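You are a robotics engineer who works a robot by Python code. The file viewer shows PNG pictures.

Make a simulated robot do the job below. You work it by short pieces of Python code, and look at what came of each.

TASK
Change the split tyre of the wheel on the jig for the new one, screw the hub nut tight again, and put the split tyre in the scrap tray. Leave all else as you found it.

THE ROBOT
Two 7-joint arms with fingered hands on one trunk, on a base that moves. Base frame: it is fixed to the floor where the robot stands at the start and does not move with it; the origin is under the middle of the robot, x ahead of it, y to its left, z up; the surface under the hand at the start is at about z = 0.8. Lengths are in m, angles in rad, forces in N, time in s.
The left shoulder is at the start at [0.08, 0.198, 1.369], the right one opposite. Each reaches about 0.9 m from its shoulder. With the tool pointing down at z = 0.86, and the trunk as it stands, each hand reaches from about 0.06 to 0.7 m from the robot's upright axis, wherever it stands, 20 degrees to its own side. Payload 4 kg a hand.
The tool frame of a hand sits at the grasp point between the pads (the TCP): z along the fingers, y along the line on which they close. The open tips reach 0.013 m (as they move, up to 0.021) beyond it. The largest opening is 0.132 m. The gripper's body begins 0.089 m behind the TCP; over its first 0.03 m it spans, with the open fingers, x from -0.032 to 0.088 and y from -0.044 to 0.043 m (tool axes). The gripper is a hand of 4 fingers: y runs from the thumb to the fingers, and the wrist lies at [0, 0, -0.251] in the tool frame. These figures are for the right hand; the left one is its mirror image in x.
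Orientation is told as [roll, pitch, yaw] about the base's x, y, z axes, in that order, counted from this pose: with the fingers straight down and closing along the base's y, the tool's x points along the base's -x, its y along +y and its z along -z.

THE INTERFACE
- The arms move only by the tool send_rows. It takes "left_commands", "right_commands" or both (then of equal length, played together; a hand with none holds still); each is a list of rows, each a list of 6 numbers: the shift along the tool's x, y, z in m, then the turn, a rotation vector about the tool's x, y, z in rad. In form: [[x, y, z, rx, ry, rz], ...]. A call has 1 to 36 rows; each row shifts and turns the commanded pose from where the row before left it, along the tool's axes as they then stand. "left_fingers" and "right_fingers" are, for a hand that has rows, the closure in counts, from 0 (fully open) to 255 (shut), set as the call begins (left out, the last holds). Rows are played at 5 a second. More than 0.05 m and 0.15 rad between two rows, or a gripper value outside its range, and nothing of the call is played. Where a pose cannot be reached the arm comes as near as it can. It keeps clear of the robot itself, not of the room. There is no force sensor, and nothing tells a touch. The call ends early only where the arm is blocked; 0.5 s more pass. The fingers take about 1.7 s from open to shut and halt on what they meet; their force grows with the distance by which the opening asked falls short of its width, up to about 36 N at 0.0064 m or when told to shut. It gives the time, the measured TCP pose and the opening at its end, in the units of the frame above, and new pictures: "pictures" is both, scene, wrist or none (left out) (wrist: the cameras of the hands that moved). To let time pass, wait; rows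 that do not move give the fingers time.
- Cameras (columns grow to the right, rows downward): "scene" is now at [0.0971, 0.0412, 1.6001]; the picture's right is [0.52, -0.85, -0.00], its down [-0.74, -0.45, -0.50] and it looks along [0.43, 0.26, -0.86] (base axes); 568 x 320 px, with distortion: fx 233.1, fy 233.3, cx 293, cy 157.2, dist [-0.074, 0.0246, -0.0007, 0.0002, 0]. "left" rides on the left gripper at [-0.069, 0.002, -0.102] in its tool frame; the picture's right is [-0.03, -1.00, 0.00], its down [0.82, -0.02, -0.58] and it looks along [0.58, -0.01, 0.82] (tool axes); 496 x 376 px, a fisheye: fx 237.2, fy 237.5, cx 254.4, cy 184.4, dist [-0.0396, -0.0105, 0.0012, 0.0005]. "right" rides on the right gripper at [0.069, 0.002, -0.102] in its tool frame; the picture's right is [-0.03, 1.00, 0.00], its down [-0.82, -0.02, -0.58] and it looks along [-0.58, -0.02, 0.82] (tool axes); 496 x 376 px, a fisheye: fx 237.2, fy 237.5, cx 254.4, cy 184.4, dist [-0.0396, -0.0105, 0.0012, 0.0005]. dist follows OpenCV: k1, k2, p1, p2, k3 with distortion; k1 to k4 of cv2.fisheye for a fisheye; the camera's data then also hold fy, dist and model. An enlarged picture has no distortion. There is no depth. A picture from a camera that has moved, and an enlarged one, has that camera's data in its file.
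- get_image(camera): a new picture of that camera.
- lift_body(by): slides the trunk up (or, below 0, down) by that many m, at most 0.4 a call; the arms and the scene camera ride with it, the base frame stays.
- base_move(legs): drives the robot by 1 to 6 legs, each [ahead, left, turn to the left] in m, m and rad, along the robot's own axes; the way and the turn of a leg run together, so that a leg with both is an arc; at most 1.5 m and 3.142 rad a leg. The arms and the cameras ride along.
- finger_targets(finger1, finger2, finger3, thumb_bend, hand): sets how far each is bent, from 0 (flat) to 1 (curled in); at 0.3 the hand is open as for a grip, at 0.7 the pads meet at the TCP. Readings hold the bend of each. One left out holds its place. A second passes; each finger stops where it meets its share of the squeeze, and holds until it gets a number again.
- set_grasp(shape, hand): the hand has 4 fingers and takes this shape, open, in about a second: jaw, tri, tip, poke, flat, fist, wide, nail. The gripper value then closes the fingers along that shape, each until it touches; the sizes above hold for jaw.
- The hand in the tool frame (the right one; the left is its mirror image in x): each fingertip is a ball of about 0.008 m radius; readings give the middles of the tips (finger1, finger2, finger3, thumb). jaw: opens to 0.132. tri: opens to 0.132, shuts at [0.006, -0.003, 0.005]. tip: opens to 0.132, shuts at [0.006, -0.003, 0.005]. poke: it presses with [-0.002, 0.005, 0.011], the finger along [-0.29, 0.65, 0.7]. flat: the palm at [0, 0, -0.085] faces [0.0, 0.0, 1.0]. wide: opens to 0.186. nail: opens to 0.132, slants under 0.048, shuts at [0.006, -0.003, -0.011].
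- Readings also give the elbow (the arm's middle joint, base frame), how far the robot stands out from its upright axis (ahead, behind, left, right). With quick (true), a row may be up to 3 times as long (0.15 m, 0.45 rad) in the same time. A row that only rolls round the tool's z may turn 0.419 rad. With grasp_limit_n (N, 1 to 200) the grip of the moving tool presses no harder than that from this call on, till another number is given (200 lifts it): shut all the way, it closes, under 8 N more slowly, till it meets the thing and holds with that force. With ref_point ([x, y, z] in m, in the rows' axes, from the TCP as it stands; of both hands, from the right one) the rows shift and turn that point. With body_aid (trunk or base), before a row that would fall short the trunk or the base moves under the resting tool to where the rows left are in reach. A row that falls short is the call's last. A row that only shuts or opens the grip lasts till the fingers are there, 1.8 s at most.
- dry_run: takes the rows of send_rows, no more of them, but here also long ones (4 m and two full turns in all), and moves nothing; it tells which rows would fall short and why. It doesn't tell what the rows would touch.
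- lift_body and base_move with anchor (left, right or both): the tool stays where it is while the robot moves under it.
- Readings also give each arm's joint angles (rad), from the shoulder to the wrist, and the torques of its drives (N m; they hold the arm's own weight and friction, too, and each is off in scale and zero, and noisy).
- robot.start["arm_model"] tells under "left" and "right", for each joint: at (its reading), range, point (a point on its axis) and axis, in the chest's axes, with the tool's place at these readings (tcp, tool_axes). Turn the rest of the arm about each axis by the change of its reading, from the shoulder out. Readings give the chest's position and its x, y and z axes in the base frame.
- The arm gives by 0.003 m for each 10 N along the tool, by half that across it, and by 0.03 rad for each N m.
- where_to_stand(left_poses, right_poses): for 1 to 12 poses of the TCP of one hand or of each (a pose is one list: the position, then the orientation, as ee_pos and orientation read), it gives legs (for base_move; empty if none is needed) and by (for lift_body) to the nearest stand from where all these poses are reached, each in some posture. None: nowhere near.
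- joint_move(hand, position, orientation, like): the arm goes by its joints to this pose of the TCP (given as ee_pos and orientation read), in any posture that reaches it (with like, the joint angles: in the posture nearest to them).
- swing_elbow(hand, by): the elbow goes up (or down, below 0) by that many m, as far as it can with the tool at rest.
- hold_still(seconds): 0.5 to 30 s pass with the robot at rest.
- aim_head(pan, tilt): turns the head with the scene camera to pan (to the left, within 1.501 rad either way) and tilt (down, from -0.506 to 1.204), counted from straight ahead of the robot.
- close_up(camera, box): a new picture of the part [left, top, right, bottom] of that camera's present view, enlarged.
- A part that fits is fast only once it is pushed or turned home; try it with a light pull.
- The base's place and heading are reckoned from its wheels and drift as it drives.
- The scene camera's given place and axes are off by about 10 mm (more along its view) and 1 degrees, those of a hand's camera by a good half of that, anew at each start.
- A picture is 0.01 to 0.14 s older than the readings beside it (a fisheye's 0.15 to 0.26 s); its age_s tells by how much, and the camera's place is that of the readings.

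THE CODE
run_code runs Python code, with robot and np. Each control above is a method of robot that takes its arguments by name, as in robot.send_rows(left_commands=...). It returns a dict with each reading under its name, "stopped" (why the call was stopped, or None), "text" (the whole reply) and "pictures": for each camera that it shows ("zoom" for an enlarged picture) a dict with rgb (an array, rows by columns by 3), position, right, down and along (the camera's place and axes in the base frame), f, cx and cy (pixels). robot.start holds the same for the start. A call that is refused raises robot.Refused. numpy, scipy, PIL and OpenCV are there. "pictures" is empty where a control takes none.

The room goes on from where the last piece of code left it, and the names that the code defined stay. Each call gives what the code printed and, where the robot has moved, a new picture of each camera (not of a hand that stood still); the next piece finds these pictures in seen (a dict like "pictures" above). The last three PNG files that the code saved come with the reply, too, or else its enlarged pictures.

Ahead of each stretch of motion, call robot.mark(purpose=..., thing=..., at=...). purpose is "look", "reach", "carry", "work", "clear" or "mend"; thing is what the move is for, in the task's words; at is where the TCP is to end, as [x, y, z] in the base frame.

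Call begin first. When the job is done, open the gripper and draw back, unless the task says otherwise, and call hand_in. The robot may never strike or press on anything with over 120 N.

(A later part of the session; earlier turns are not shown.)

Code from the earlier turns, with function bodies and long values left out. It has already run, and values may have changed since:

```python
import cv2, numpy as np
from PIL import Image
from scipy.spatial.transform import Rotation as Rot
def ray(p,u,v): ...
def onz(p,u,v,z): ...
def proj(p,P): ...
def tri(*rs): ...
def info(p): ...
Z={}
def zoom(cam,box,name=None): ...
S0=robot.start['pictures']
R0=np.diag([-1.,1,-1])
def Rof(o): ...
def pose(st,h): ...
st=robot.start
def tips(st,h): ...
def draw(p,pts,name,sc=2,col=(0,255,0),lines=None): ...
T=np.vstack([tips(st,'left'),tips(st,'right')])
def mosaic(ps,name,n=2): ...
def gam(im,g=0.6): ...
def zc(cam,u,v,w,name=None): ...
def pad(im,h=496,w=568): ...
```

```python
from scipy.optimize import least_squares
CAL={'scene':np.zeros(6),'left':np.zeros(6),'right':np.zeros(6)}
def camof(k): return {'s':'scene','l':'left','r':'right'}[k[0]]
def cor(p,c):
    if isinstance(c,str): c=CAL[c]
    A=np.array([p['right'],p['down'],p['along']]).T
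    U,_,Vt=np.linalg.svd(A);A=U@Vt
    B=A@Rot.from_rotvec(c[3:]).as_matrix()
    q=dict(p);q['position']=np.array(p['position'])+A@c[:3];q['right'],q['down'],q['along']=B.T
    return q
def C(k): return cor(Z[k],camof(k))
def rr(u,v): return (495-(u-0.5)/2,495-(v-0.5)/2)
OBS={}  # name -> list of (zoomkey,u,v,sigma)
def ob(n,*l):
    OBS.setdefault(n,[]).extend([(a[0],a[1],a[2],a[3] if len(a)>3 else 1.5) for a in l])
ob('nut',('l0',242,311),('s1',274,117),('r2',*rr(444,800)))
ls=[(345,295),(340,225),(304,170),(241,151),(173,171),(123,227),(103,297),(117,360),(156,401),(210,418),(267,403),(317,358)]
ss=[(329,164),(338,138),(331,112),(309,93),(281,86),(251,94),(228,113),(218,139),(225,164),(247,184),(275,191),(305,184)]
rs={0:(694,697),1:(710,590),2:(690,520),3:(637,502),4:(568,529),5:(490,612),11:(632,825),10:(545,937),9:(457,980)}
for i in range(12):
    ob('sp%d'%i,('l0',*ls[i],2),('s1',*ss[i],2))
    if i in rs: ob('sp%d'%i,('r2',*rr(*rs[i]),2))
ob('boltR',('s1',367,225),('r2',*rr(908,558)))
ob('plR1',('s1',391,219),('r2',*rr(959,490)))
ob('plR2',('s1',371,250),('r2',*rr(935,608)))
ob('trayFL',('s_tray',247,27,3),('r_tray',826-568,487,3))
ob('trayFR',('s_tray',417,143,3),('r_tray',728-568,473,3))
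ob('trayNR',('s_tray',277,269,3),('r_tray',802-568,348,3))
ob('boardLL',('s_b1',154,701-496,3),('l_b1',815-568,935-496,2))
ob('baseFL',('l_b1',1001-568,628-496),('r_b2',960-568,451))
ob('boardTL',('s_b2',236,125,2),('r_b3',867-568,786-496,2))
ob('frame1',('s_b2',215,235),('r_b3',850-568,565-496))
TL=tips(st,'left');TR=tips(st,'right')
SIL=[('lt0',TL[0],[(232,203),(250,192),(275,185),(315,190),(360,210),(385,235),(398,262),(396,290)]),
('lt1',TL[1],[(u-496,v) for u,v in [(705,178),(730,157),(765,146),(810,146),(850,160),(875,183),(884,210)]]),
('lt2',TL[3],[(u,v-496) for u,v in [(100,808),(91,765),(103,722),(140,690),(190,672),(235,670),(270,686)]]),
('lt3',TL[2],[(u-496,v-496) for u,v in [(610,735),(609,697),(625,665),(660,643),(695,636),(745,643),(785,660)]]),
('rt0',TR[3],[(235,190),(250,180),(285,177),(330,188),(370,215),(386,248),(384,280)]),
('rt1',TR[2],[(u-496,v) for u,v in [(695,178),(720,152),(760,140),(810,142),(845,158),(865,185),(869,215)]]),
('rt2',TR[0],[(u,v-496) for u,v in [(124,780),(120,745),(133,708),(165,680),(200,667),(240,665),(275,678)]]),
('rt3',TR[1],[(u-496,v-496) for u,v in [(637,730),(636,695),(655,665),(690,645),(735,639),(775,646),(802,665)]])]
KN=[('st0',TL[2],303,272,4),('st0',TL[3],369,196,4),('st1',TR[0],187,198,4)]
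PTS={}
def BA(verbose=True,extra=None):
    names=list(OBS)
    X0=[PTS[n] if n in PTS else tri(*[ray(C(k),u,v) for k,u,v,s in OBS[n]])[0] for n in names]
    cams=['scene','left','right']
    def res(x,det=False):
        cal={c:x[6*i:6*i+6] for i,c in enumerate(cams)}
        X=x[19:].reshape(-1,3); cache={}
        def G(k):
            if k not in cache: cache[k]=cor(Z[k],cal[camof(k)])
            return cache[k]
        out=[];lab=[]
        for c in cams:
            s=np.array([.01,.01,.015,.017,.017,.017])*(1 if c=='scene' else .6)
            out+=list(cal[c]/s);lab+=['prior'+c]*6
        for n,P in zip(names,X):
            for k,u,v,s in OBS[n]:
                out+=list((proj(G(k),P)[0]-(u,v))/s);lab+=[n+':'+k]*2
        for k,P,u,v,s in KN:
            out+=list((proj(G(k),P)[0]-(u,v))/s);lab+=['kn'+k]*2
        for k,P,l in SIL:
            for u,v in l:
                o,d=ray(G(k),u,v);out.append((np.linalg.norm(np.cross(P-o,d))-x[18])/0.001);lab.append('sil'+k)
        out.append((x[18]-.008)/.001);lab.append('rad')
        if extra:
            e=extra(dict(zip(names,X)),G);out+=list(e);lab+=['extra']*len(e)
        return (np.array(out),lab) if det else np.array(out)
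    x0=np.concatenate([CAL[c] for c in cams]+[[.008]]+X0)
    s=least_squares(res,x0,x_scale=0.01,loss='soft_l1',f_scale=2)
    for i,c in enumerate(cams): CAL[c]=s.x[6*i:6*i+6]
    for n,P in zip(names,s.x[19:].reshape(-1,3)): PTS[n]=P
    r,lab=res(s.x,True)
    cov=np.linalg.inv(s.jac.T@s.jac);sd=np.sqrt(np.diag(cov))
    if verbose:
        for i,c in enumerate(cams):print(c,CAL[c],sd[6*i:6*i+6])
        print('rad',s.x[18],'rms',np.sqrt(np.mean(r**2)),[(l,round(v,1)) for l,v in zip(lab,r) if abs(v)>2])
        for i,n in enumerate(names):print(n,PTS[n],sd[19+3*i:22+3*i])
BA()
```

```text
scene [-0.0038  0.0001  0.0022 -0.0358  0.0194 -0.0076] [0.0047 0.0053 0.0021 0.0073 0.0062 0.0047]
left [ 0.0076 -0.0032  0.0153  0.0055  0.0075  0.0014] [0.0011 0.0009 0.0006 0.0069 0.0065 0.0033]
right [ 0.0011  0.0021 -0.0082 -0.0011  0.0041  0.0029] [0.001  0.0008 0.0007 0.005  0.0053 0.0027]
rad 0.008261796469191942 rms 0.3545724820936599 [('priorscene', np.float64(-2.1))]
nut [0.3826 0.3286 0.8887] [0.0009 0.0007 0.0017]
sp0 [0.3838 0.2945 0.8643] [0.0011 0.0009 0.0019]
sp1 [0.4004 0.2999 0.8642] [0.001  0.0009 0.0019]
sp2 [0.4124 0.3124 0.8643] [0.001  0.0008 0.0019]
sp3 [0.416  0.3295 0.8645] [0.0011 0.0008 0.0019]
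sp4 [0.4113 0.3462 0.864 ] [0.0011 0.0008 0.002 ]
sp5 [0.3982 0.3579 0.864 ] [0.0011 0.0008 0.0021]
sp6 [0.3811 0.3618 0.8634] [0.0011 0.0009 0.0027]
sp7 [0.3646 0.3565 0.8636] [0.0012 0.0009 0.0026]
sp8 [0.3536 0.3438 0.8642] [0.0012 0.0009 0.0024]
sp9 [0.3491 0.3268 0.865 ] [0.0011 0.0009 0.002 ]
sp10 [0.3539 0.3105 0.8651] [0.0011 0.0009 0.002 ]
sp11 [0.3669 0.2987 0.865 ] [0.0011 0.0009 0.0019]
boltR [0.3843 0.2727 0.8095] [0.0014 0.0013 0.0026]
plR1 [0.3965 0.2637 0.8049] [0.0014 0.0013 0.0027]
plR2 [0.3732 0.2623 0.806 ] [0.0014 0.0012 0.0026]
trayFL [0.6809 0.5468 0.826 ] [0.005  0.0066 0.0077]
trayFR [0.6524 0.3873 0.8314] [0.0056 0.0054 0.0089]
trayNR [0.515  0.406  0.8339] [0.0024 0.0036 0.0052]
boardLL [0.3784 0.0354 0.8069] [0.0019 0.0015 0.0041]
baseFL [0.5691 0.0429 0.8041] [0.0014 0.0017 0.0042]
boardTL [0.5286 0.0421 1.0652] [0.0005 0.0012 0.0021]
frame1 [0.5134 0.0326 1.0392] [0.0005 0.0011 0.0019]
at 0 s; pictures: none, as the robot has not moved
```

```python
AX=np.array([0.3826,0.3284])
def rad(k,pts,z,c=None):
    c=AX if c is None else c
    return np.array([np.linalg.norm(onz(C(k),u,v,z)[:2]-c) for u,v in pts])
def hgt(k,u,v,r,c=None):
    c=AX if c is None else c
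    o,d=ray(C(k),u,v);a=d[:2]@d[:2];b=2*(o[:2]-c)@d[:2];cc=(o[:2]-c)@(o[:2]-c)-r*r
    D=b*b-4*a*cc
    if D<0: return None
    t=(-b-np.sqrt(D))/2/a;return o+t*d
def circ(c,r,z,n=72):
    a=np.linspace(0,2*np.pi,n+1);return np.c_[c[0]+r*np.cos(a),c[1]+r*np.sin(a),np.full(n+1,z)]
zoom('left',[290,60,330,100],'l_nut')
zoom('right',[385,0,420,14],'r_nut')
zoom('scene',[250,144,277,175],'s_nut')
Image.fromarray(gam(Z['l_nut']['rgb'],.7)).resize((992,992),Image.BICUBIC).save('a.png')
Image.fromarray(gam(Z['r_nut']['rgb'],.7)).resize((992,992),Image.BICUBIC).save('b.png')
Image.fromarray(gam(Z['s_nut']['rgb'],.6)).resize((1136,638),Image.BICUBIC).save('c.png')
print('rim',rad('l0',[(95,300),(240,141),(355,270),(215,425)],0.863))
print('tyre',rad('l0',[(393,270),(200,460),(240,72),(43,290)],0.855))
print('nut',rad('l0',[(299,300),(237,372),(300,325),(262,366)],0.888))
print('hole',rad('l0',[(259,311),(242,330),(225,311),(242,293)],0.8887))
```

```text
rim [0.0357 0.0355 0.0364 0.0361]
tyre [0.0499 0.0495 0.0498 0.05  ]
nut [0.0143 0.0149 0.0158 0.0152]
hole [0.0042 0.0044 0.0045 0.0043]
at 0 s; pictures: a.png, b.png, c.png
```

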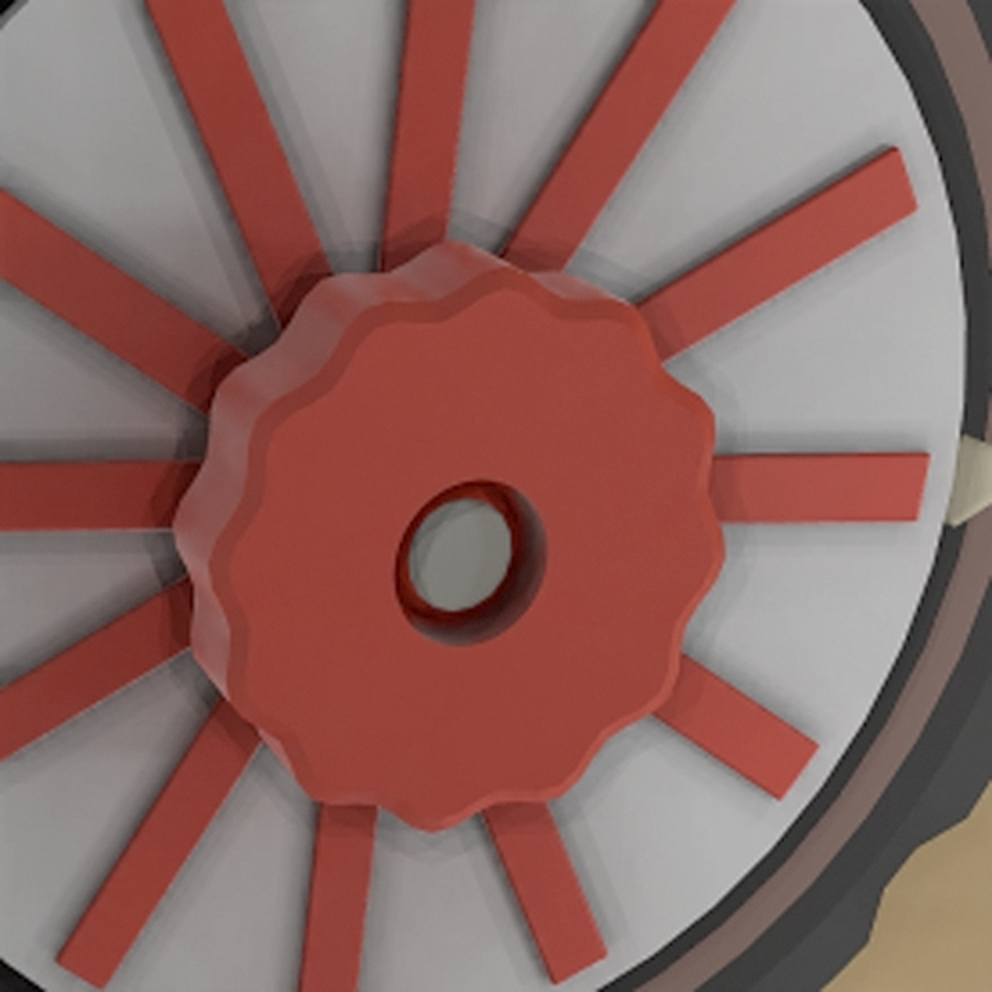

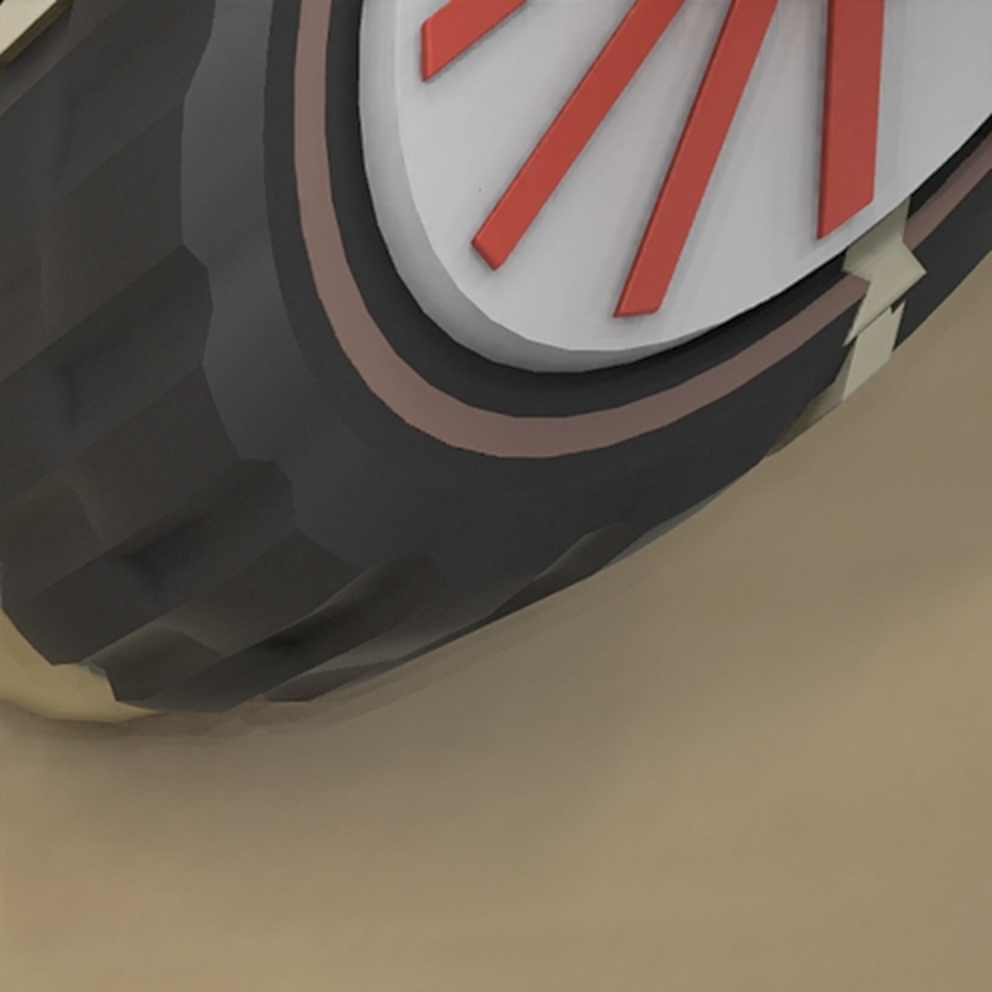

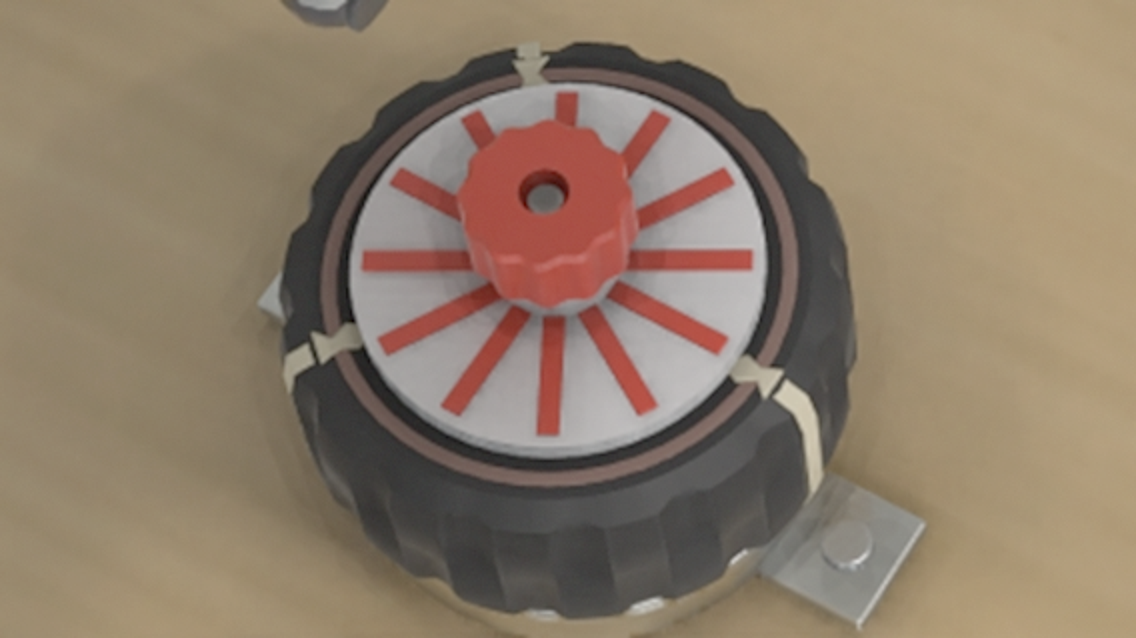

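```python
def fitc(k,pts,z):
    P=np.array([onz(C(k),u,v,z)[:2] for u,v in pts])
    A=np.c_[2*P,np.ones(len(P))];s=np.linalg.lstsq(A,(P**2).sum(1),rcond=None)[0]
    r=np.sqrt(s[2]+s[0]**2+s[1]**2);return s[:2],r,np.std(np.linalg.norm(P-s[:2],axis=1))
ring=[(131,262),(160,211),(220,194),(290,212),(345,262),(363,315),(345,365),(275,389),(200,370),(150,322)]
bore=[(159,275),(180,234),(225,220),(285,236),(325,277),(334,312),(315,350),(268,362),(205,343),(170,308)]
for z in (0.83,0.84,0.85): print(z,fitc('r0',ring,z),fitc('r0',bore,z))
print('old ring',fitc('l0',[(240,120),(170,135),(100,220),(82,300),(110,390),(200,433),(300,395),(363,262),(330,165)],0.860))
Z['rS']=S0['right'];Z['lS']=S0['left'];Z['sS']=S0['scene']
print('wall',[onz(C('rS'),u,v,0.801) for u,v in [(30,197),(180,189),(300,181),(480,172)]])
print('front',[onz(C('lS'),u,v,0.801) for u,v in [(110,178),(250,176),(360,176)]])
print('left',[onz(C('lS'),u,v,0.801) for u,v in [(44,65),(58,150)]])
print('battery',[onz(C('rS'),u,v,0.82) for u,v in [(110,104),(117,138),(80,143),(75,113)]])
print('board top right',onz(C('s_b3'),283,55,1.065))
print('tray NL',onz(C('r_tray'),932-568,371,0.83))
print('boss',[hgt('r2',*rr(u,v),0.012) for u,v in [(606,680),(600,720)]],[hgt('s_nut',u/2,v/2,0.012) for u,v in [(555,315)]])
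print('nut bottom',[hgt('r2',*rr(u,v),0.016) for u,v in [(586,690),(576,740)]],[hgt('s_nut',u/2,v/2,0.016) for u,v in [(548,306),(548,266)]])
print('tyre bottom',[hgt('s_nut',u/2,v/2,0.05) for u,v in [(595,617),(570,527)]])
o,d=ray(C('l_nut'),460/2,555/2);print('stud',[o+d*(z-o[2])/d[2] for z in (0.88,0.883,0.886)],onz(C('l_nut'),470/2,563/2,0.8887))
```

```text
0.83 (array([ 0.7071, -0.0562]), np.float64(0.041696762703380276), np.float64(0.0004709723588832416)) (array([ 0.7056, -0.0562]), np.float64(0.030852134185709347), np.float64(0.0006174180911891378))
0.84 (array([ 0.7015, -0.0515]), np.float64(0.04047306567196463), np.float64(0.00045715048303300067)) (array([ 0.7001, -0.0515]), np.float64(0.029946700224708377), np.float64(0.0005992983946864552))
0.85 (array([ 0.6959, -0.0468]), np.float64(0.039249368640549544), np.float64(0.00044332860718273513)) (array([ 0.6946, -0.0468]), np.float64(0.029041266263695038), np.float64(0.00058117869818376))
old ring (array([0.3828, 0.3285]), np.float64(0.03956734414369545), np.float64(0.00048204618037813845))
wall [array([ 0.8094, -0.6381,  0.801 ]), array([ 0.7861, -0.0502,  0.801 ]), array([0.7733, 0.1871, 0.801 ]), array([0.7521, 0.7703, 0.801 ])]
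front [array([0.2047, 0.6473, 0.801 ]), array([0.2123, 0.3848, 0.801 ]), array([0.2179, 0.1939, 0.801 ])]
left [array([0.4521, 0.7668, 0.801 ]), array([0.2716, 0.7741, 0.801 ])]
battery [array([ 0.5888, -0.1455,  0.82  ]), array([ 0.6553, -0.148 ,  0.82  ]), array([ 0.6534, -0.2505,  0.82  ]), array([ 0.5885, -0.2404,  0.82  ])]
board top right [ 0.5458 -0.3783  1.065 ]
tray NL [0.5379 0.567  0.83  ]
boss [array([0.388 , 0.3177, 0.8665]), array([0.3814, 0.3165, 0.8648])] [array([0.3726, 0.3217, 0.8666])]
nut bottom [array([0.3909, 0.3147, 0.8765]), array([0.384 , 0.3125, 0.8764])] [array([0.3693, 0.3195, 0.8776]), array([0.3701, 0.3185, 0.8918])]
tyre bottom [array([0.3433, 0.2975, 0.8243]), array([0.3427, 0.2983, 0.8618])]
stud [array([0.3814, 0.3268, 0.88  ]), array([0.3819, 0.3275, 0.883 ]), array([0.3824, 0.3282, 0.886 ])] [0.3824 0.3283 0.8887]
at 0 s; pictures: none, as the robot has not moved
```

```python
AM=robot.start['arm_model']
def fk(h,q,chest=None,ca=None):
    m=AM[h];Rr=np.eye(3);t=np.zeros(3);pts=[]
    for i in range(7):
        p=np.array(m['point'][i]);a=np.array(m['axis'][i]);a=a/np.linalg.norm(a)
        pts.append(Rr@p+t)
        Ri=Rot.from_rotvec(a*(q[i]-m['at'][i])).as_matrix()
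        t=Rr@(p-Ri@p)+t;Rr=Rr@Ri
    P=Rr@np.array(m['tcp'])+t;Rt=Rr@np.array(m['tool_axes']).T
    c=np.array(st['chest position']) if chest is None else np.array(chest)
    A=(np.array(st['chest axes']) if ca is None else np.array(ca)).T
    return c+A@P,A@Rt,np.array([c+A@p for p in pts])
for h in ('left','right'):
    P,R,pts=fk(h,st[h+'_joint angles']);print(P,R,pts,sep='\n')
def ik(h,P,R,q0,chest=None,ca=None,w=0.001):
    lo,hi=np.array(AM[h]['range']).T
    q0=np.clip(q0,lo+1e-3,hi-1e-3)
    def f(q):
        p,r,_=fk(h,q,chest,ca);return np.r_[p-P,0.3*Rot.from_matrix(r@R.T).as_rotvec(),w*(q-q0)]
    s=least_squares(f,q0,bounds=(lo,hi));return s.x,np.linalg.norm(s.fun[:6])
rng=np.random.default_rng(0)
for h in ('right','left'):
  for dz in (0,0.06,-0.15):
    ch=np.array(st['chest position'])+[0,0,dz];lo,hi=np.array(AM[h]['range']).T;sol=[]
    for i in range(12):
        q,e=ik(h,np.array([0.699,-0.05,0.83]),Rof([0,0,0]),rng.uniform(lo,hi),ch,w=1e-4)
        if e<0.002: sol.append(q)
    print(h,dz,len(sol))
    for q in sol[:4]: print(np.round(q,2),np.round(fk(h,q,ch)[2][3:6],3).tolist())
```

```text
[0.3545 0.3916 1.0337]
[[-1.      0.0002  0.0025]
 [ 0.0002  1.      0.0007]
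 [-0.0025  0.0007 -1.    ]]
[[ 0.0803  0.1978  1.4677]
 [ 0.0803  0.1978  1.3677]
 [-0.0085  0.1349  1.2398]
 [ 0.1205  0.2263  1.1726]
 [ 0.2047  0.2858  1.187 ]
 [ 0.3539  0.3915  1.2851]
 [ 0.354   0.3915  1.2151]]
[0.587  0.101  1.0608]
[[-1.      0.0009  0.0005]
 [ 0.0009  1.      0.0004]
 [-0.0005  0.0004 -1.    ]]
[[ 0.0803 -0.1973  1.4677]
 [ 0.0803 -0.1972  1.3677]
 [ 0.1856 -0.1352  1.2524]
 [ 0.3321 -0.049   1.2279]
 [ 0.4217  0.0038  1.2323]
 [ 0.5868  0.1008  1.3122]
 [ 0.5868  0.1009  1.2422]]
right 0 0
right 0.06 0
right -0.15 0
left 0 0
left 0.06 0
left -0.15 0
at 0 s; pictures: none, as the robot has not moved
```

```python
zoom('left',[150,150,400,376],'l_u');zoom('scene',[200,190,400,320],'s_u')
Image.fromarray(gam(Z['l_u']['rgb'],.7)).resize((992,992),Image.BICUBIC).save('a.png')
Image.fromarray(gam(Z['s_u']['rgb'],.7)).resize((1136,638),Image.BICUBIC).save('b.png')
r=robot.where_to_stand(right_poses=[[0.699,-0.05,0.825,0,0,0],[0.383,0.328,0.845,0,0,0]],left_poses=[[0.383,0.328,0.88,0,0,0],[0.6,0.475,0.83,0,0,0]]);print(r['text'])
r=robot.where_to_stand(left_poses=[[0.699,-0.05,0.825,0,0,0],[0.383,0.328,0.88,0,0,0],[0.6,0.475,0.83,0,0,0]]);print(r['text'])
print([onz(C('sS'),u,v,0.3) for u,v in [(280,248),(335,285),(258,266)]])
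```

```text
legs: [[0.15, 0.15, 0.0]]
by: -0.1
legs: [[0.225, 0.0, 0.0], [0.0, 0.0, -0.262]]
by: 0.0
[array([0.2014, 0.1587, 0.3   ]), array([ 0.1954, -0.1713,  0.3   ]), array([0.0678, 0.2064, 0.3   ])]
at 0 s; pictures: scene, a.png, b.png
```

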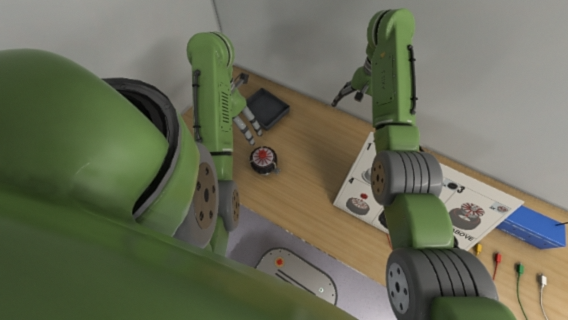

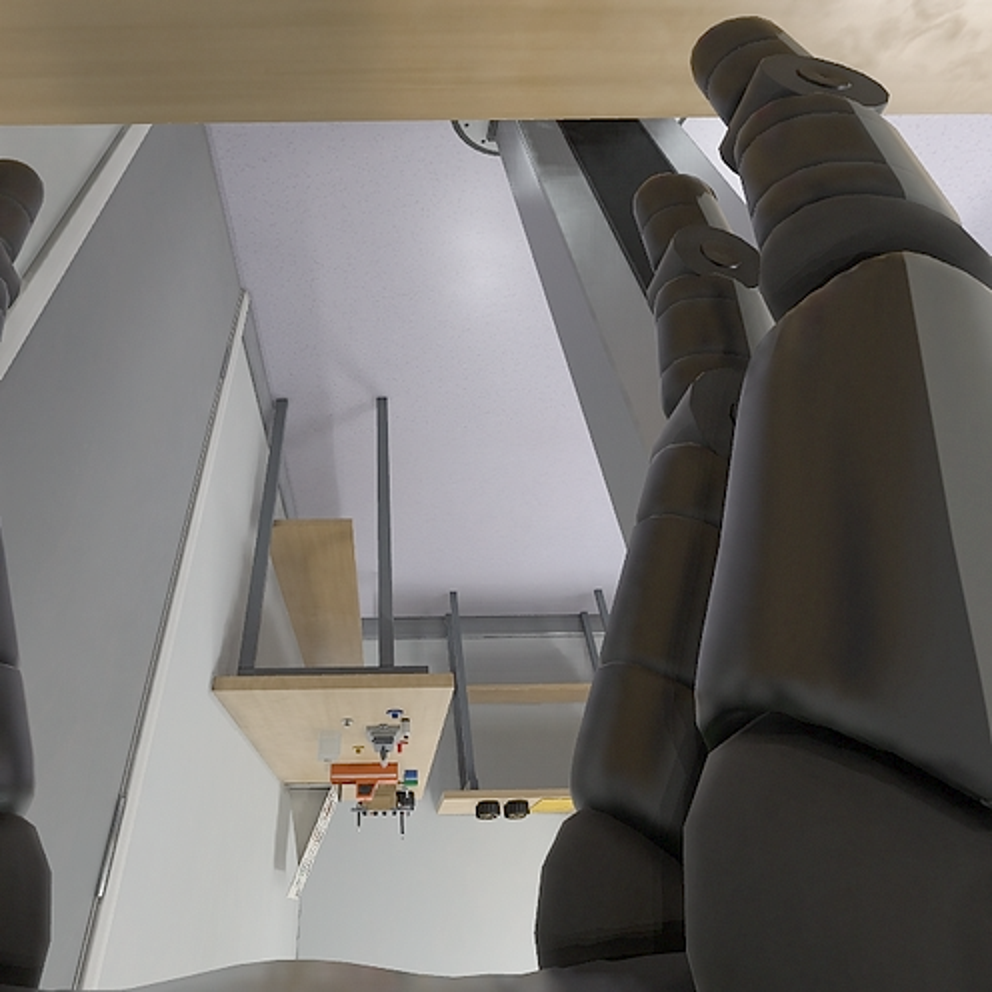

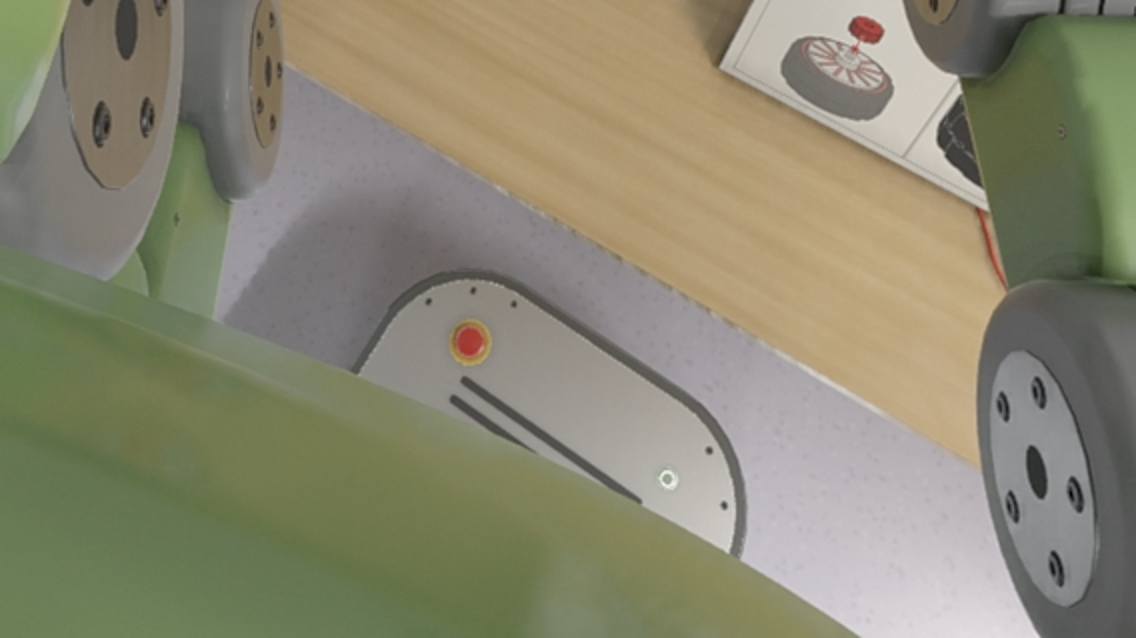

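```python
BA_,BB_=np.array([0.530,0.042,1.066]),np.array([0.547,-0.378,1.066])
def segd(a,b,c=BA_,d=BB_):
    s=np.linspace(0,1,60)[:,None];A=a+s*(b-a);B=c+s*(d-c)
    return np.linalg.norm(A[:,None]-B[None],axis=2).min()
def family(h,P,R,ch,n=9):
    lo,hi=np.array(AM[h]['range']).T;q0=np.array(st[h+'_joint angles']);out=[]
    for q3 in np.linspace(lo[2]+.02,hi[2]-.02,n*2):
        def f(q):
            p,r,_=fk(h,q,ch);return np.r_[p-P,0.3*Rot.from_matrix(r@R.T).as_rotvec(),0.05*(q[2]-q3)]
        s=least_squares(f,np.clip(q0,lo+.01,hi-.01),bounds=(lo,hi))
        if np.linalg.norm(s.fun)<0.001: out.append(s.x)
    return out
for b in [(0.09,0.1,0.0),(0.09,0.1,0.05),(0.10,0.15,0.05),(0.11,0.15,0.05),(0.12,0.15,0.05),(0.15,0.15,-0.1)]:
    ch=np.array(st['chest position'])+b
    F=family('right',np.array([0.699,-0.05,0.826]),Rof([0,0,0]),ch)
    print(b,len(F))
    for q in F[::2]:
        pts=fk('right',q,ch)[2];print('  ',np.round(q,2),round(min(segd(pts[3],pts[4]),segd(pts[4],pts[5])),3))
```

```text
(0.09, 0.1, 0.0) 11
   [-0.09  0.85 -0.43  1.15  2.53  1.9   1.05] 0.013
   [-0.09  0.72 -0.19  1.04  2.53  1.91  1.04] 0.012
   [-0.09  0.6   0.05  0.9   2.54  1.89  1.06] 0.014
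   [-0.09  0.51  0.3   0.71  2.57  1.83  1.08] 0.021
   [-0.09  0.45  0.54  0.44  2.61  1.72  1.13] 0.034
   [-0.09  0.48  0.77  0.03  2.7   1.52  1.22] 0.058
(0.09, 0.1, 0.05) 8
   [-0.09  0.91 -0.43  0.86  2.67  1.6   1.18] 0.049
   [-0.09  0.77 -0.19  0.77  2.66  1.62  1.18] 0.046
   [-0.09  0.67  0.05  0.61  2.67  1.59  1.19] 0.05
   [-0.09  0.62  0.3   0.34  2.71  1.49  1.23] 0.062
(0.1, 0.15, 0.05) 9
   [ 0.01  0.84 -0.43  0.99  2.63  1.68  1.06] 0.04
   [ 0.01  0.71 -0.19  0.9   2.63  1.69  1.05] 0.038
   [0.01 0.6  0.05 0.74 2.64 1.67 1.06] 0.041
   [0.01 0.52 0.3  0.52 2.67 1.6  1.09] 0.049
   [0.01 0.51 0.54 0.15 2.73 1.43 1.16] 0.07
(0.11, 0.15, 0.05) 10
   [ 0.01  0.79 -0.43  1.08  2.61  1.73  1.04] 0.034
   [ 0.01  0.66 -0.19  0.98  2.61  1.74  1.03] 0.032
   [0.01 0.55 0.05 0.83 2.62 1.72 1.04] 0.034
   [0.01 0.46 0.3  0.63 2.64 1.66 1.07] 0.042
   [0.01 0.41 0.54 0.34 2.69 1.54 1.12] 0.057
(0.12, 0.15, 0.05) 11
   [ 0.01  0.74 -0.43  1.16  2.59  1.77  1.02] 0.029
   [ 0.01  0.61 -0.19  1.05  2.59  1.78  1.01] 0.027
   [0.01 0.5  0.05 0.91 2.6  1.76 1.02] 0.029
   [0.01 0.41 0.3  0.72 2.62 1.71 1.04] 0.036
   [0.01 0.34 0.54 0.46 2.66 1.6  1.09] 0.048
   [0.01 0.37 0.78 0.03 2.74 1.4  1.17] 0.073
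(0.15, 0.15, -0.1) 17
   [ 0.01  0.66 -0.43  1.78  2.    2.69  0.42] 0.06
   [ 0.01  0.54 -0.19  1.67  1.98  2.71  0.41] 0.061
   [0.01 0.42 0.05 1.53 2.01 2.68 0.43] 0.059
   [0.01 0.3  0.3  1.38 2.07 2.61 0.49] 0.055
   [0.01 0.19 0.54 1.2  2.14 2.52 0.57] 0.048
   [0.01 0.09 0.78 1.   2.24 2.39 0.66] 0.039
   [0.01 0.   1.03 0.76 2.33 2.25 0.75] 0.026
   [ 0.01 -0.05  1.27  0.47  2.43  2.09  0.85] 0.009
   [ 0.01 -0.04  1.52  0.07  2.54  1.88  0.97] 0.015
at 0 s; pictures: none, as the robot has not moved
```

```python
def chest(b,dz=0):
    Rz=Rot.from_euler('z',b[2]).as_matrix()
    return np.array([b[0],b[1],1.3675+dz])+Rz@[0.005,0.0005,0],(Rz@np.array(st['chest axes']).T).T
def Rz(a): return Rot.from_euler('z',a).as_matrix()
def Rx(a): return Rot.from_euler('x',a).as_matrix()
def Ry(a): return Rot.from_euler('y',a).as_matrix()
qL0=np.array(st['left_joint angles'])
import time;t0=time.time()
for b in [(0.08,0.1,0),(0.08,0.15,-0.3),(0.08,0.25,-0.5),(0.10,0.2,-0.5),(0.12,0.3,-0.7)]:
  for dz in (0,-0.05):
    ch,ca=chest(b,dz);s=''
    for tilt in (0,15,25):
        R=Rx(-np.radians(tilt))@Rz(-np.pi/2)@R0
        q,e=ik('left',np.array([0.699,-0.05,0.826]),R,np.array([-.3,.5,.3,.7,2.4,2.2,0]),ch,ca)
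        pts=fk('left',q,ch,ca)[2]
        s+=' | t%d e%.3f c%.3f'%(tilt,e,min(segd(pts[3],pts[4]),segd(pts[4],pts[5])))
    for P in ([0.383,0.328,0.84],[0.383,0.328,0.96],[0.597,0.477,0.83]):
        q,e=ik('left',np.array(P),Rz(-np.pi)@R0,np.r_[qL0[:6],0],ch,ca);s+=' | e%.3f'%e
    print(b,dz,s)
print(time.time()-t0)
```

```text
(0.08, 0.1, 0) 0  | t0 e0.075 c0.070 | t15 e0.055 c0.075 | t25 e0.076 c0.075 | e0.000 | e0.000 | e0.000
(0.08, 0.1, 0) -0.05  | t0 e0.055 c0.047 | t15 e0.032 c0.066 | t25 e0.051 c0.069 | e0.000 | e0.000 | e0.000
(0.08, 0.15, -0.3) 0  | t0 e0.067 c0.070 | t15 e0.047 c0.087 | t25 e0.063 c0.089 | e0.000 | e0.000 | e0.000
(0.08, 0.15, -0.3) -0.05  | t0 e0.045 c0.047 | t15 e0.030 c0.081 | t25 e0.039 c0.090 | e0.000 | e0.014 | e0.000
(0.08, 0.25, -0.5) 0  | t0 e0.035 c0.084 | t15 e0.082 c0.124 | t25 e0.091 c0.126 | e0.000 | e0.000 | e0.000
(0.08, 0.25, -0.5) -0.05  | t0 e0.019 c0.076 | t15 e0.066 c0.120 | t25 e0.069 c0.125 | e0.000 | e0.016 | e0.000
(0.1, 0.2, -0.5) 0  | t0 e0.000 c0.084 | t15 e0.053 c0.106 | t25 e0.062 c0.110 | e0.000 | e0.000 | e0.000
(0.1, 0.2, -0.5) -0.05  | t0 e0.000 c0.054 | t15 e0.039 c0.097 | t25 e0.041 c0.114 | e0.000 | e0.015 | e0.000
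(0.12, 0.3, -0.7) 0  | t0 e0.011 c0.097 | t15 e0.004 c0.098 | t25 e0.039 c0.100 | e0.000 | e0.000 | e0.000
(0.12, 0.3, -0.7) -0.05  | t0 e0.000 c0.080 | t15 e0.000 c0.099 | t25 e0.019 c0.113 | e0.000 | e0.013 | e0.000
5.396949291229248
at 0 s; pictures: none, as the robot has not moved
```

```python
def family2(h,P,R,ch,ca,q0,n=8):
    lo,hi=np.array(AM[h]['range']).T;out=[]
    for q3 in np.linspace(lo[2]+.02,hi[2]-.02,n):
        def f(q):
            p,r,_=fk(h,q,ch,ca);return np.r_[p-P,0.3*Rot.from_matrix(r@R.T).as_rotvec(),0.05*(q[2]-q3)]
        s=least_squares(f,np.clip(q0,lo+.01,hi-.01),bounds=(lo,hi),max_nfev=40)
        if np.linalg.norm(s.fun)<0.001: out.append(s.x)
    return out
for b in [(0.11,0.25,-0.7),(0.12,0.3,-0.8),(0.12,0.33,-0.95),(0.11,0.36,-1.1)]:
    ch,ca=chest(b,0)
    sh=fk('left',qL0,ch,ca)[2][1];print(b,sh,np.linalg.norm(sh[:2]-[0.699,-0.05]))
    for z in (0.826,0.9):
        F=family2('left',np.array([0.699,-0.05,z]),Rof([0,0,-np.pi]),ch,ca,np.array([0,.5,.3,.7,2.5,1.9,0]))
        print('  ',z,[(round(q[2],1),round(min(segd(*fk('left',q,ch,ca)[2][3:5]),segd(*fk('left',q,ch,ca)[2][4:6])),3)) for q in F],np.round(F[-1],2) if F else '')
for z in (0.95,0.886,0.84):
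    F=family2('left',np.r_[AX,z],Rof([0,0,-np.pi]),None,None,np.r_[qL0[:6],0])
    print(z);[print('  ',np.round(q,2)) for q in F]
```

```text
(0.11, 0.25, -0.7) [0.299  0.3473 1.3677] 0.563752982584024
   0.826 [(np.float64(-0.4), np.float64(0.068)), (np.float64(-0.1), np.float64(0.066)), (np.float64(0.2), np.float64(0.072))] [-0.08  0.77  0.16  0.44  2.65  1.63  1.86]
   0.9 [(np.float64(-0.4), np.float64(0.081)), (np.float64(-0.1), np.float64(0.08)), (np.float64(0.2), np.float64(0.084)), (np.float64(0.5), np.float64(0.095)), (np.float64(0.8), np.float64(0.121))] [-0.08  0.59  0.75  0.1   2.61  1.74  1.82]
(0.12, 0.3, -0.8) [0.3178 0.3779 1.3677] 0.5730989093870298
   0.826 [(np.float64(-0.4), np.float64(0.087)), (np.float64(-0.1), np.float64(0.084)), (np.float64(0.1), np.float64(0.098))] [-0.04  0.92  0.15  0.15  2.73  1.44  2.  ]
   0.9 [(np.float64(-0.4), np.float64(0.095)), (np.float64(-0.1), np.float64(0.093)), (np.float64(0.2), np.float64(0.097)), (np.float64(0.5), np.float64(0.109))] [-0.04  0.65  0.45  0.45  2.54  1.89  1.81]
(0.12, 0.33, -0.95) [0.3272 0.3775 1.3677] 0.5665443351736186
   0.826 [(np.float64(-0.4), np.float64(0.081)), (np.float64(-0.1), np.float64(0.079)), (np.float64(0.2), np.float64(0.085))] [0.09 0.8  0.16 0.38 2.67 1.6  1.95]
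   0.9 [(np.float64(-0.4), np.float64(0.093)), (np.float64(-0.1), np.float64(0.091)), (np.float64(0.2), np.float64(0.095)), (np.float64(0.5), np.float64(0.105)), (np.float64(0.7), np.float64(0.131))] [0.09 0.63 0.75 0.03 2.63 1.69 1.91]
(0.11, 0.36, -1.1) [0.322  0.376  1.3677] 0.5688626983380399
   0.826 [(np.float64(-0.4), np.float64(0.082)), (np.float64(-0.1), np.float64(0.08)), (np.float64(0.2), np.float64(0.088))] [0.25 0.83 0.16 0.32 2.68 1.56 1.96]
   0.9 [(np.float64(-0.4), np.float64(0.093)), (np.float64(-0.1), np.float64(0.091)), (np.float64(0.2), np.float64(0.095)), (np.float64(0.5), np.float64(0.106))] [0.25 0.63 0.45 0.5  2.52 1.93 1.79]
0.95
   [ 0.41 -0.49  1.05  1.48  1.92  2.78 -0.06]
   [ 0.41 -0.66  1.34  1.25  2.15  2.51  0.17]
   [ 0.41 -0.82  1.64  0.99  2.32  2.28  0.34]
0.886
   [ 0.41  0.23 -0.43  2.24  1.93  2.77 -0.05]
   [ 0.41  0.08 -0.14  2.1   1.91  2.79 -0.07]
   [ 0.41 -0.07  0.16  1.93  1.96  2.73 -0.02]
   [ 0.41 -0.23  0.45  1.75  2.06  2.62  0.08]
   [ 0.41 -0.39  0.75  1.55  2.18  2.47  0.2 ]
   [ 0.41 -0.54  1.05  1.33  2.29  2.31  0.31]
   [ 0.41 -0.7   1.34  1.08  2.4   2.14  0.42]
   [ 0.41 -0.83  1.64  0.79  2.5   1.95  0.53]
0.84
   [ 0.41  0.2  -0.43  2.12  2.22  2.41  0.24]
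   [ 0.41  0.05 -0.14  1.98  2.21  2.42  0.24]
   [ 0.41 -0.1   0.16  1.82  2.24  2.39  0.26]
   [ 0.41 -0.26  0.45  1.64  2.29  2.31  0.31]
   [ 0.41 -0.41  0.75  1.43  2.36  2.21  0.38]
   [ 0.41 -0.56  1.05  1.19  2.44  2.07  0.46]
   [ 0.41 -0.69  1.34  0.92  2.52  1.91  0.55]
   [ 0.41 -0.79  1.64  0.59  2.61  1.74  0.63]
at 0 s; pictures: none, as the robot has not moved
```

```python
from scipy.interpolate import CubicSpline, PchipInterpolator
CMD={h:pose(st,h) for h in ('left','right')}
YAW={'left':0.0,'right':0.0}
LAST=st
def torows(h,poses,start=None):
    P,R=CMD[h] if start is None else start;rows=[]
    for P2,R2 in poses:
        rows.append([float(x) for x in np.r_[R.T@(P2-P),Rot.from_matrix(R.T@R2).as_rotvec()]]);P,R=P2,R2
    return rows
def Rw(yaw,tx=0,ty=0): return Rot.from_rotvec([tx,ty,0]).as_matrix()@Rz(yaw)@R0
def spline(W,n,t=None):
    # W rows: x,y,z,yaw[,tiltx,tilty]
    W=np.array([list(w)+[0]*(6-len(w)) for w in W],float)
    if t is None:
        d=np.maximum(np.linalg.norm(np.diff(W[:,:3],axis=0),axis=1)/0.03,np.linalg.norm(np.diff(W[:,3:],axis=0),axis=1)/0.15)
        t=np.r_[0,np.cumsum(np.maximum(d,1e-3))]
    t=np.array(t,float);t=t/t[-1]
    X=PchipInterpolator(t,W)(np.linspace(0,1,n+1)[1:])
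    return [(x[:3],Rw(*x[3:])) for x in X]
def show(r,hs=('left',)):
    print('t',r['time'],'stopped',r['stopped'],'chest',r['chest position'])
    for h in hs:
        P,R=pose(r,h)
        print(h,'pos',P,'err',P-CMD[h][0],'roterr',Rot.from_matrix(R@CMD[h][1].T).as_rotvec(),'gap',r[h+'_finger_gap'])
        print('  q',r[h+'_joint angles'],'tau',r[h+'_joint torques'],'bend',r[h+'_bend'])
def go(left=None,right=None,dry=False,quiet=False,**kw):
    global LAST
    a={}
    if left is not None:a['left_commands']=torows('left',left)
    if right is not None:a['right_commands']=torows('right',right)
    if dry:
        for k,v in a.items():
            v=np.array(v);print(k,len(v),'max step',np.linalg.norm(v[:,:3],axis=1).max(),np.linalg.norm(v[:,3:],axis=1).max())
        r=robot.dry_run(**a);print(r['text']);return r
    r=robot.send_rows(**a,**kw);LAST=r
    hs=[]
    if left is not None:CMD['left']=left[-1];hs.append('left')
    if right is not None:CMD['right']=right[-1];hs.append('right')
    if not quiet or r['stopped']: show(r,hs)
    return r
PL,PR=CMD['left'][0],CMD['right'][0]
L1=spline([[*PL,0],[*AX,0.955,-3.2]],22)
az=1.33;tl=0.35
R1=spline([[*PR,0],[0.53,0.145,1.065,0.15],[0.41,0.10,1.03,0.65,0.06,-0.05],[0.30,-0.07,0.975,az,tl*np.sin(az),-tl*np.cos(az)]],22,t=[0,4,10,20])
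print(R1[-1][1])
go(left=L1,right=R1,dry=True)
q=np.array(st['right_joint angles'])
for P,R in R1[1::2]:
    q,e=ik('right',P,R,q);pts=fk('right',q)[2]
    T=[P+R@np.array(v) for v in [(0.035,0.046,0),(-0.035,0.046,0),(0.035,-0.046,0),(-0.035,-0.046,0),(0.088,0,-0.1)]]
    print(np.round(q,2),round(e,4),round(segd(pts[3],pts[5]),3),round(min(segd(t,t+[0,0,.05]) for t in T),3))
```

```text
[[-0.224  -0.9711  0.0818]
 [-0.9123  0.2385  0.333 ]
 [-0.3429 -0.     -0.9394]]
left_commands 22 max step 0.004721471527863975 0.14550214633977196
right_commands 22 max step 0.022521245565739135 0.08729742363054052
every row is in reach
left fingertips at the last pose, as now bent (base frame): [[0.359, 0.256, 0.949], [0.395, 0.254, 0.949], [0.403, 0.402, 0.95], [0.367, 0.404, 0.95]]
right fingertips at the last pose, as now bent (base frame): [[0.223, -0.068, 0.965], [0.231, -0.035, 0.977], [0.375, -0.071, 0.977], [0.366, -0.104, 0.965]]
[-0.6   0.79  0.44  0.75  2.07  2.61  1.04] 0.0 0.223 0.041
[-0.64  0.69  0.56  0.75  2.01  2.68  0.95] 0.0 0.231 0.057
[-0.68  0.49  0.8   0.75  1.94  2.76  0.8 ] 0.0 0.238 0.065
[-0.7   0.23  1.02  0.83  1.91  2.79  0.64] 0.0 0.245 0.06
[-0.72 -0.02  1.17  0.96  1.93  2.78  0.5 ] 0.0 0.252 0.07
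[-0.73 -0.22  1.24  1.1   1.97  2.75  0.4 ] 0.0 0.257 0.085
[-0.71 -0.4   1.26  1.27  2.04  2.7   0.3 ] 0.0 0.264 0.103
[-0.67 -0.57  1.24  1.47  2.13  2.64  0.2 ] 0.0 0.274 0.124
[-0.58 -0.71  1.18  1.67  2.26  2.55  0.09] 0.0 0.283 0.146
[-0.44 -0.84  1.1   1.84  2.42  2.45 -0.06] 0.0 0.291 0.167
[-0.22 -0.95  1.04  1.95  2.58  2.37 -0.31] 0.0 0.296 0.183
at 0 s; pictures: scene
```

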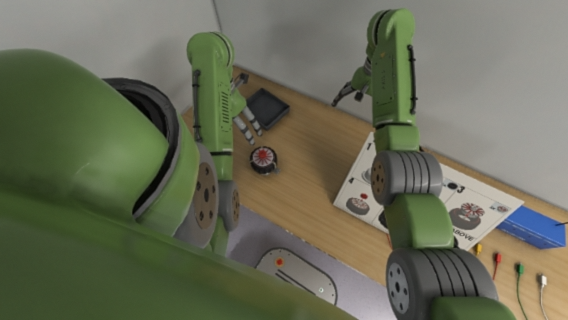

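```python
gq=np.linspace(0,1,45)
LLb,TLb,TRb=np.array([0.378,0.035,0.807]),np.array([0.531,0.042,1.066]),np.array([0.548,-0.378,1.066])
BOARD=np.array([LLb+a*(TLb-LLb)+b*(TRb-TLb) for a in gq for b in gq])
def bd(P): return np.linalg.norm(np.atleast_2d(P)[:,None]-BOARD[None],axis=2).min()
def handpts(h,P,R,w=0.082):
    s=1 if h=='right' else -1
    v=[(x,y,z) for x in (-.03,.03) for y in (-w,w) for z in (0.013,-0.03,-0.06)]+[(s*0.088,y,z) for y in (-.02,.02) for z in (-.09,-.125)]
    return P+np.array(v)@R.T
R1=spline([[*PR,0],[0.567,0.158,1.073,0.05],[0.485,0.165,1.06,0.3,0.02,-0.02],[0.38,0.105,1.025,0.75,0.1,-0.06],[0.295,-0.06,0.975,az,tl*np.sin(az),-tl*np.cos(az)]],22,t=[0,3,7,12,20])
print([round(bd(handpts('right',P,R)),3) for P,R in R1])
print([round(np.linalg.norm(handpts('right',*a)[:,None]-handpts('left',*b)[None],axis=2).min(),3) for a,b in zip(R1,L1)])
r=go(left=L1,right=R1,dry=True)
```

```text
[np.float64(0.028), np.float64(0.029), np.float64(0.034), np.float64(0.035), np.float64(0.036), np.float64(0.039), np.float64(0.045), np.float64(0.051), np.float64(0.055), np.float64(0.051), np.float64(0.047), np.float64(0.045), np.float64(0.044), np.float64(0.045), np.float64(0.048), np.float64(0.052), np.float64(0.059), np.float64(0.065), np.float64(0.071), np.float64(0.076), np.float64(0.08), np.float64(0.084)]
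[np.float64(0.187), np.float64(0.159), np.float64(0.139), np.float64(0.124), np.float64(0.107), np.float64(0.09), np.float64(0.074), np.float64(0.063), np.float64(0.06), np.float64(0.051), np.float64(0.053), np.float64(0.065), np.float64(0.082), np.float64(0.1), np.float64(0.121), np.float64(0.145), np.float64(0.173), np.float64(0.203), np.float64(0.222), np.float64(0.241), np.float64(0.262), np.float64(0.286)]
left_commands 22 max step 0.004721471527863975 0.14550214633977196
right_commands 22 max step 0.025316406179688753 0.08920859084027331
every row is in reach
left fingertips at the last pose, as now bent (base frame): [[0.359, 0.256, 0.949], [0.395, 0.254, 0.949], [0.403, 0.402, 0.95], [0.367, 0.404, 0.95]]
right fingertips at the last pose, as now bent (base frame): [[0.218, -0.058, 0.965], [0.226, -0.025, 0.977], [0.37, -0.061, 0.977], [0.362, -0.093, 0.965]]
at 0 s; pictures: scene
```

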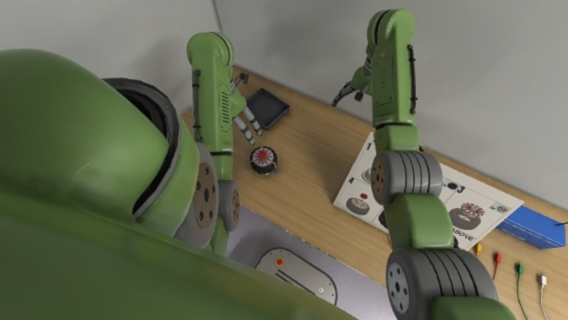

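```python
robot.mark(purpose='reach',thing='hub nut',at=[float(AX[0]),float(AX[1]),0.886])
r=go(left=L1,right=R1,left_fingers=170)
print(r['left_fingertips'],r['robot x, y, heading'])
```

```text
t 4.9 stopped None chest [0.0004, -0.0005, 1.3702]
left pos [0.3821 0.3299 0.9534] err [-0.0005  0.0015 -0.0016] roterr [ 0.004  -0.0002  0.0048] gap 0.0433
  q [0.408, -0.721, 1.442, 1.18, 2.196, 2.443, 0.164] tau [0.42, 3.97, 9.64, 5.14, 0.1, -0.18, 0.02] bend [0.57, 0.57, 0.57, 0.57]
right pos [ 0.2933 -0.0608  0.9743] err [-0.0017 -0.0008 -0.0007] roterr [ 0.0037 -0.0019 -0.0003] gap 0.1318
  q [-0.265, -0.97, 1.033, 1.96, 2.611, 2.314, -0.23] tau [0.34, 1.2, 9.09, 5.18, 0.29, 0.07, -0.07] bend [0.3, 0.3, 0.3, 0.3]
[[-0.0179, 0.0294, 0.005], [0.0186, 0.0309, 0.0047], [0.0178, -0.0295, 0.0052], [-0.018, -0.0297, 0.0051]] [-0.0017, 0.0016, 0.003]
at 5 s; pictures: scene, right, left
```

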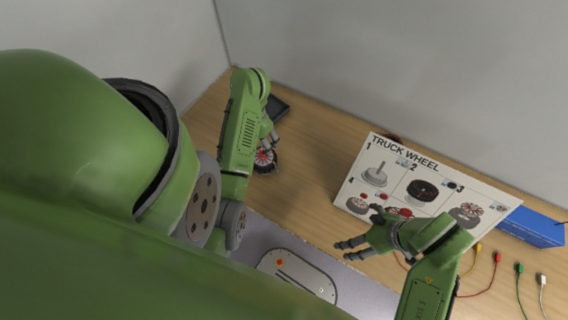

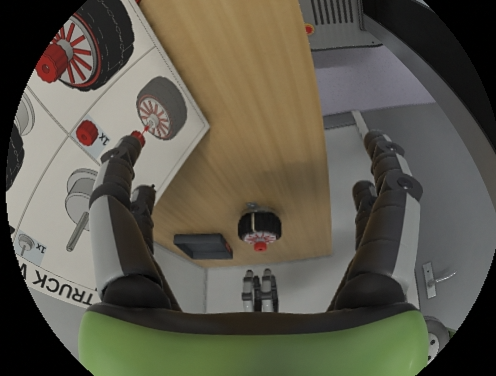

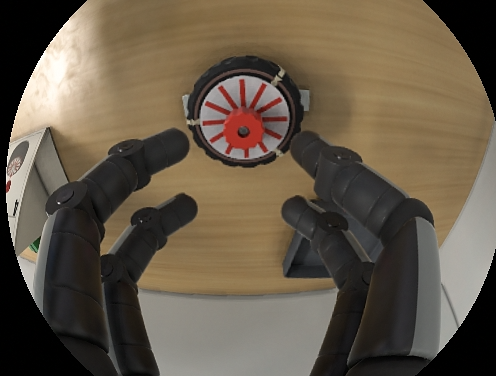

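```python
def save(k,name,sc=2,g=.7,flip=False):
    im=gam(Z[k]['rgb'],g)
    if flip: im=im[::-1,::-1]
    Image.fromarray(im).resize((im.shape[1]*sc,im.shape[0]*sc),Image.BICUBIC).save(name)
zoom('left',[183,50,308,175],'l1');save('l1','a.png')
zoom('right',[230,200,290,260],'r4');save('r4','b.png',flip=True)
zoom('scene',[330,125,530,255],'s4');save('s4','c.png',g=1)
ST1=r
```

```text
at 5 s; pictures: a.png, b.png, c.png
```

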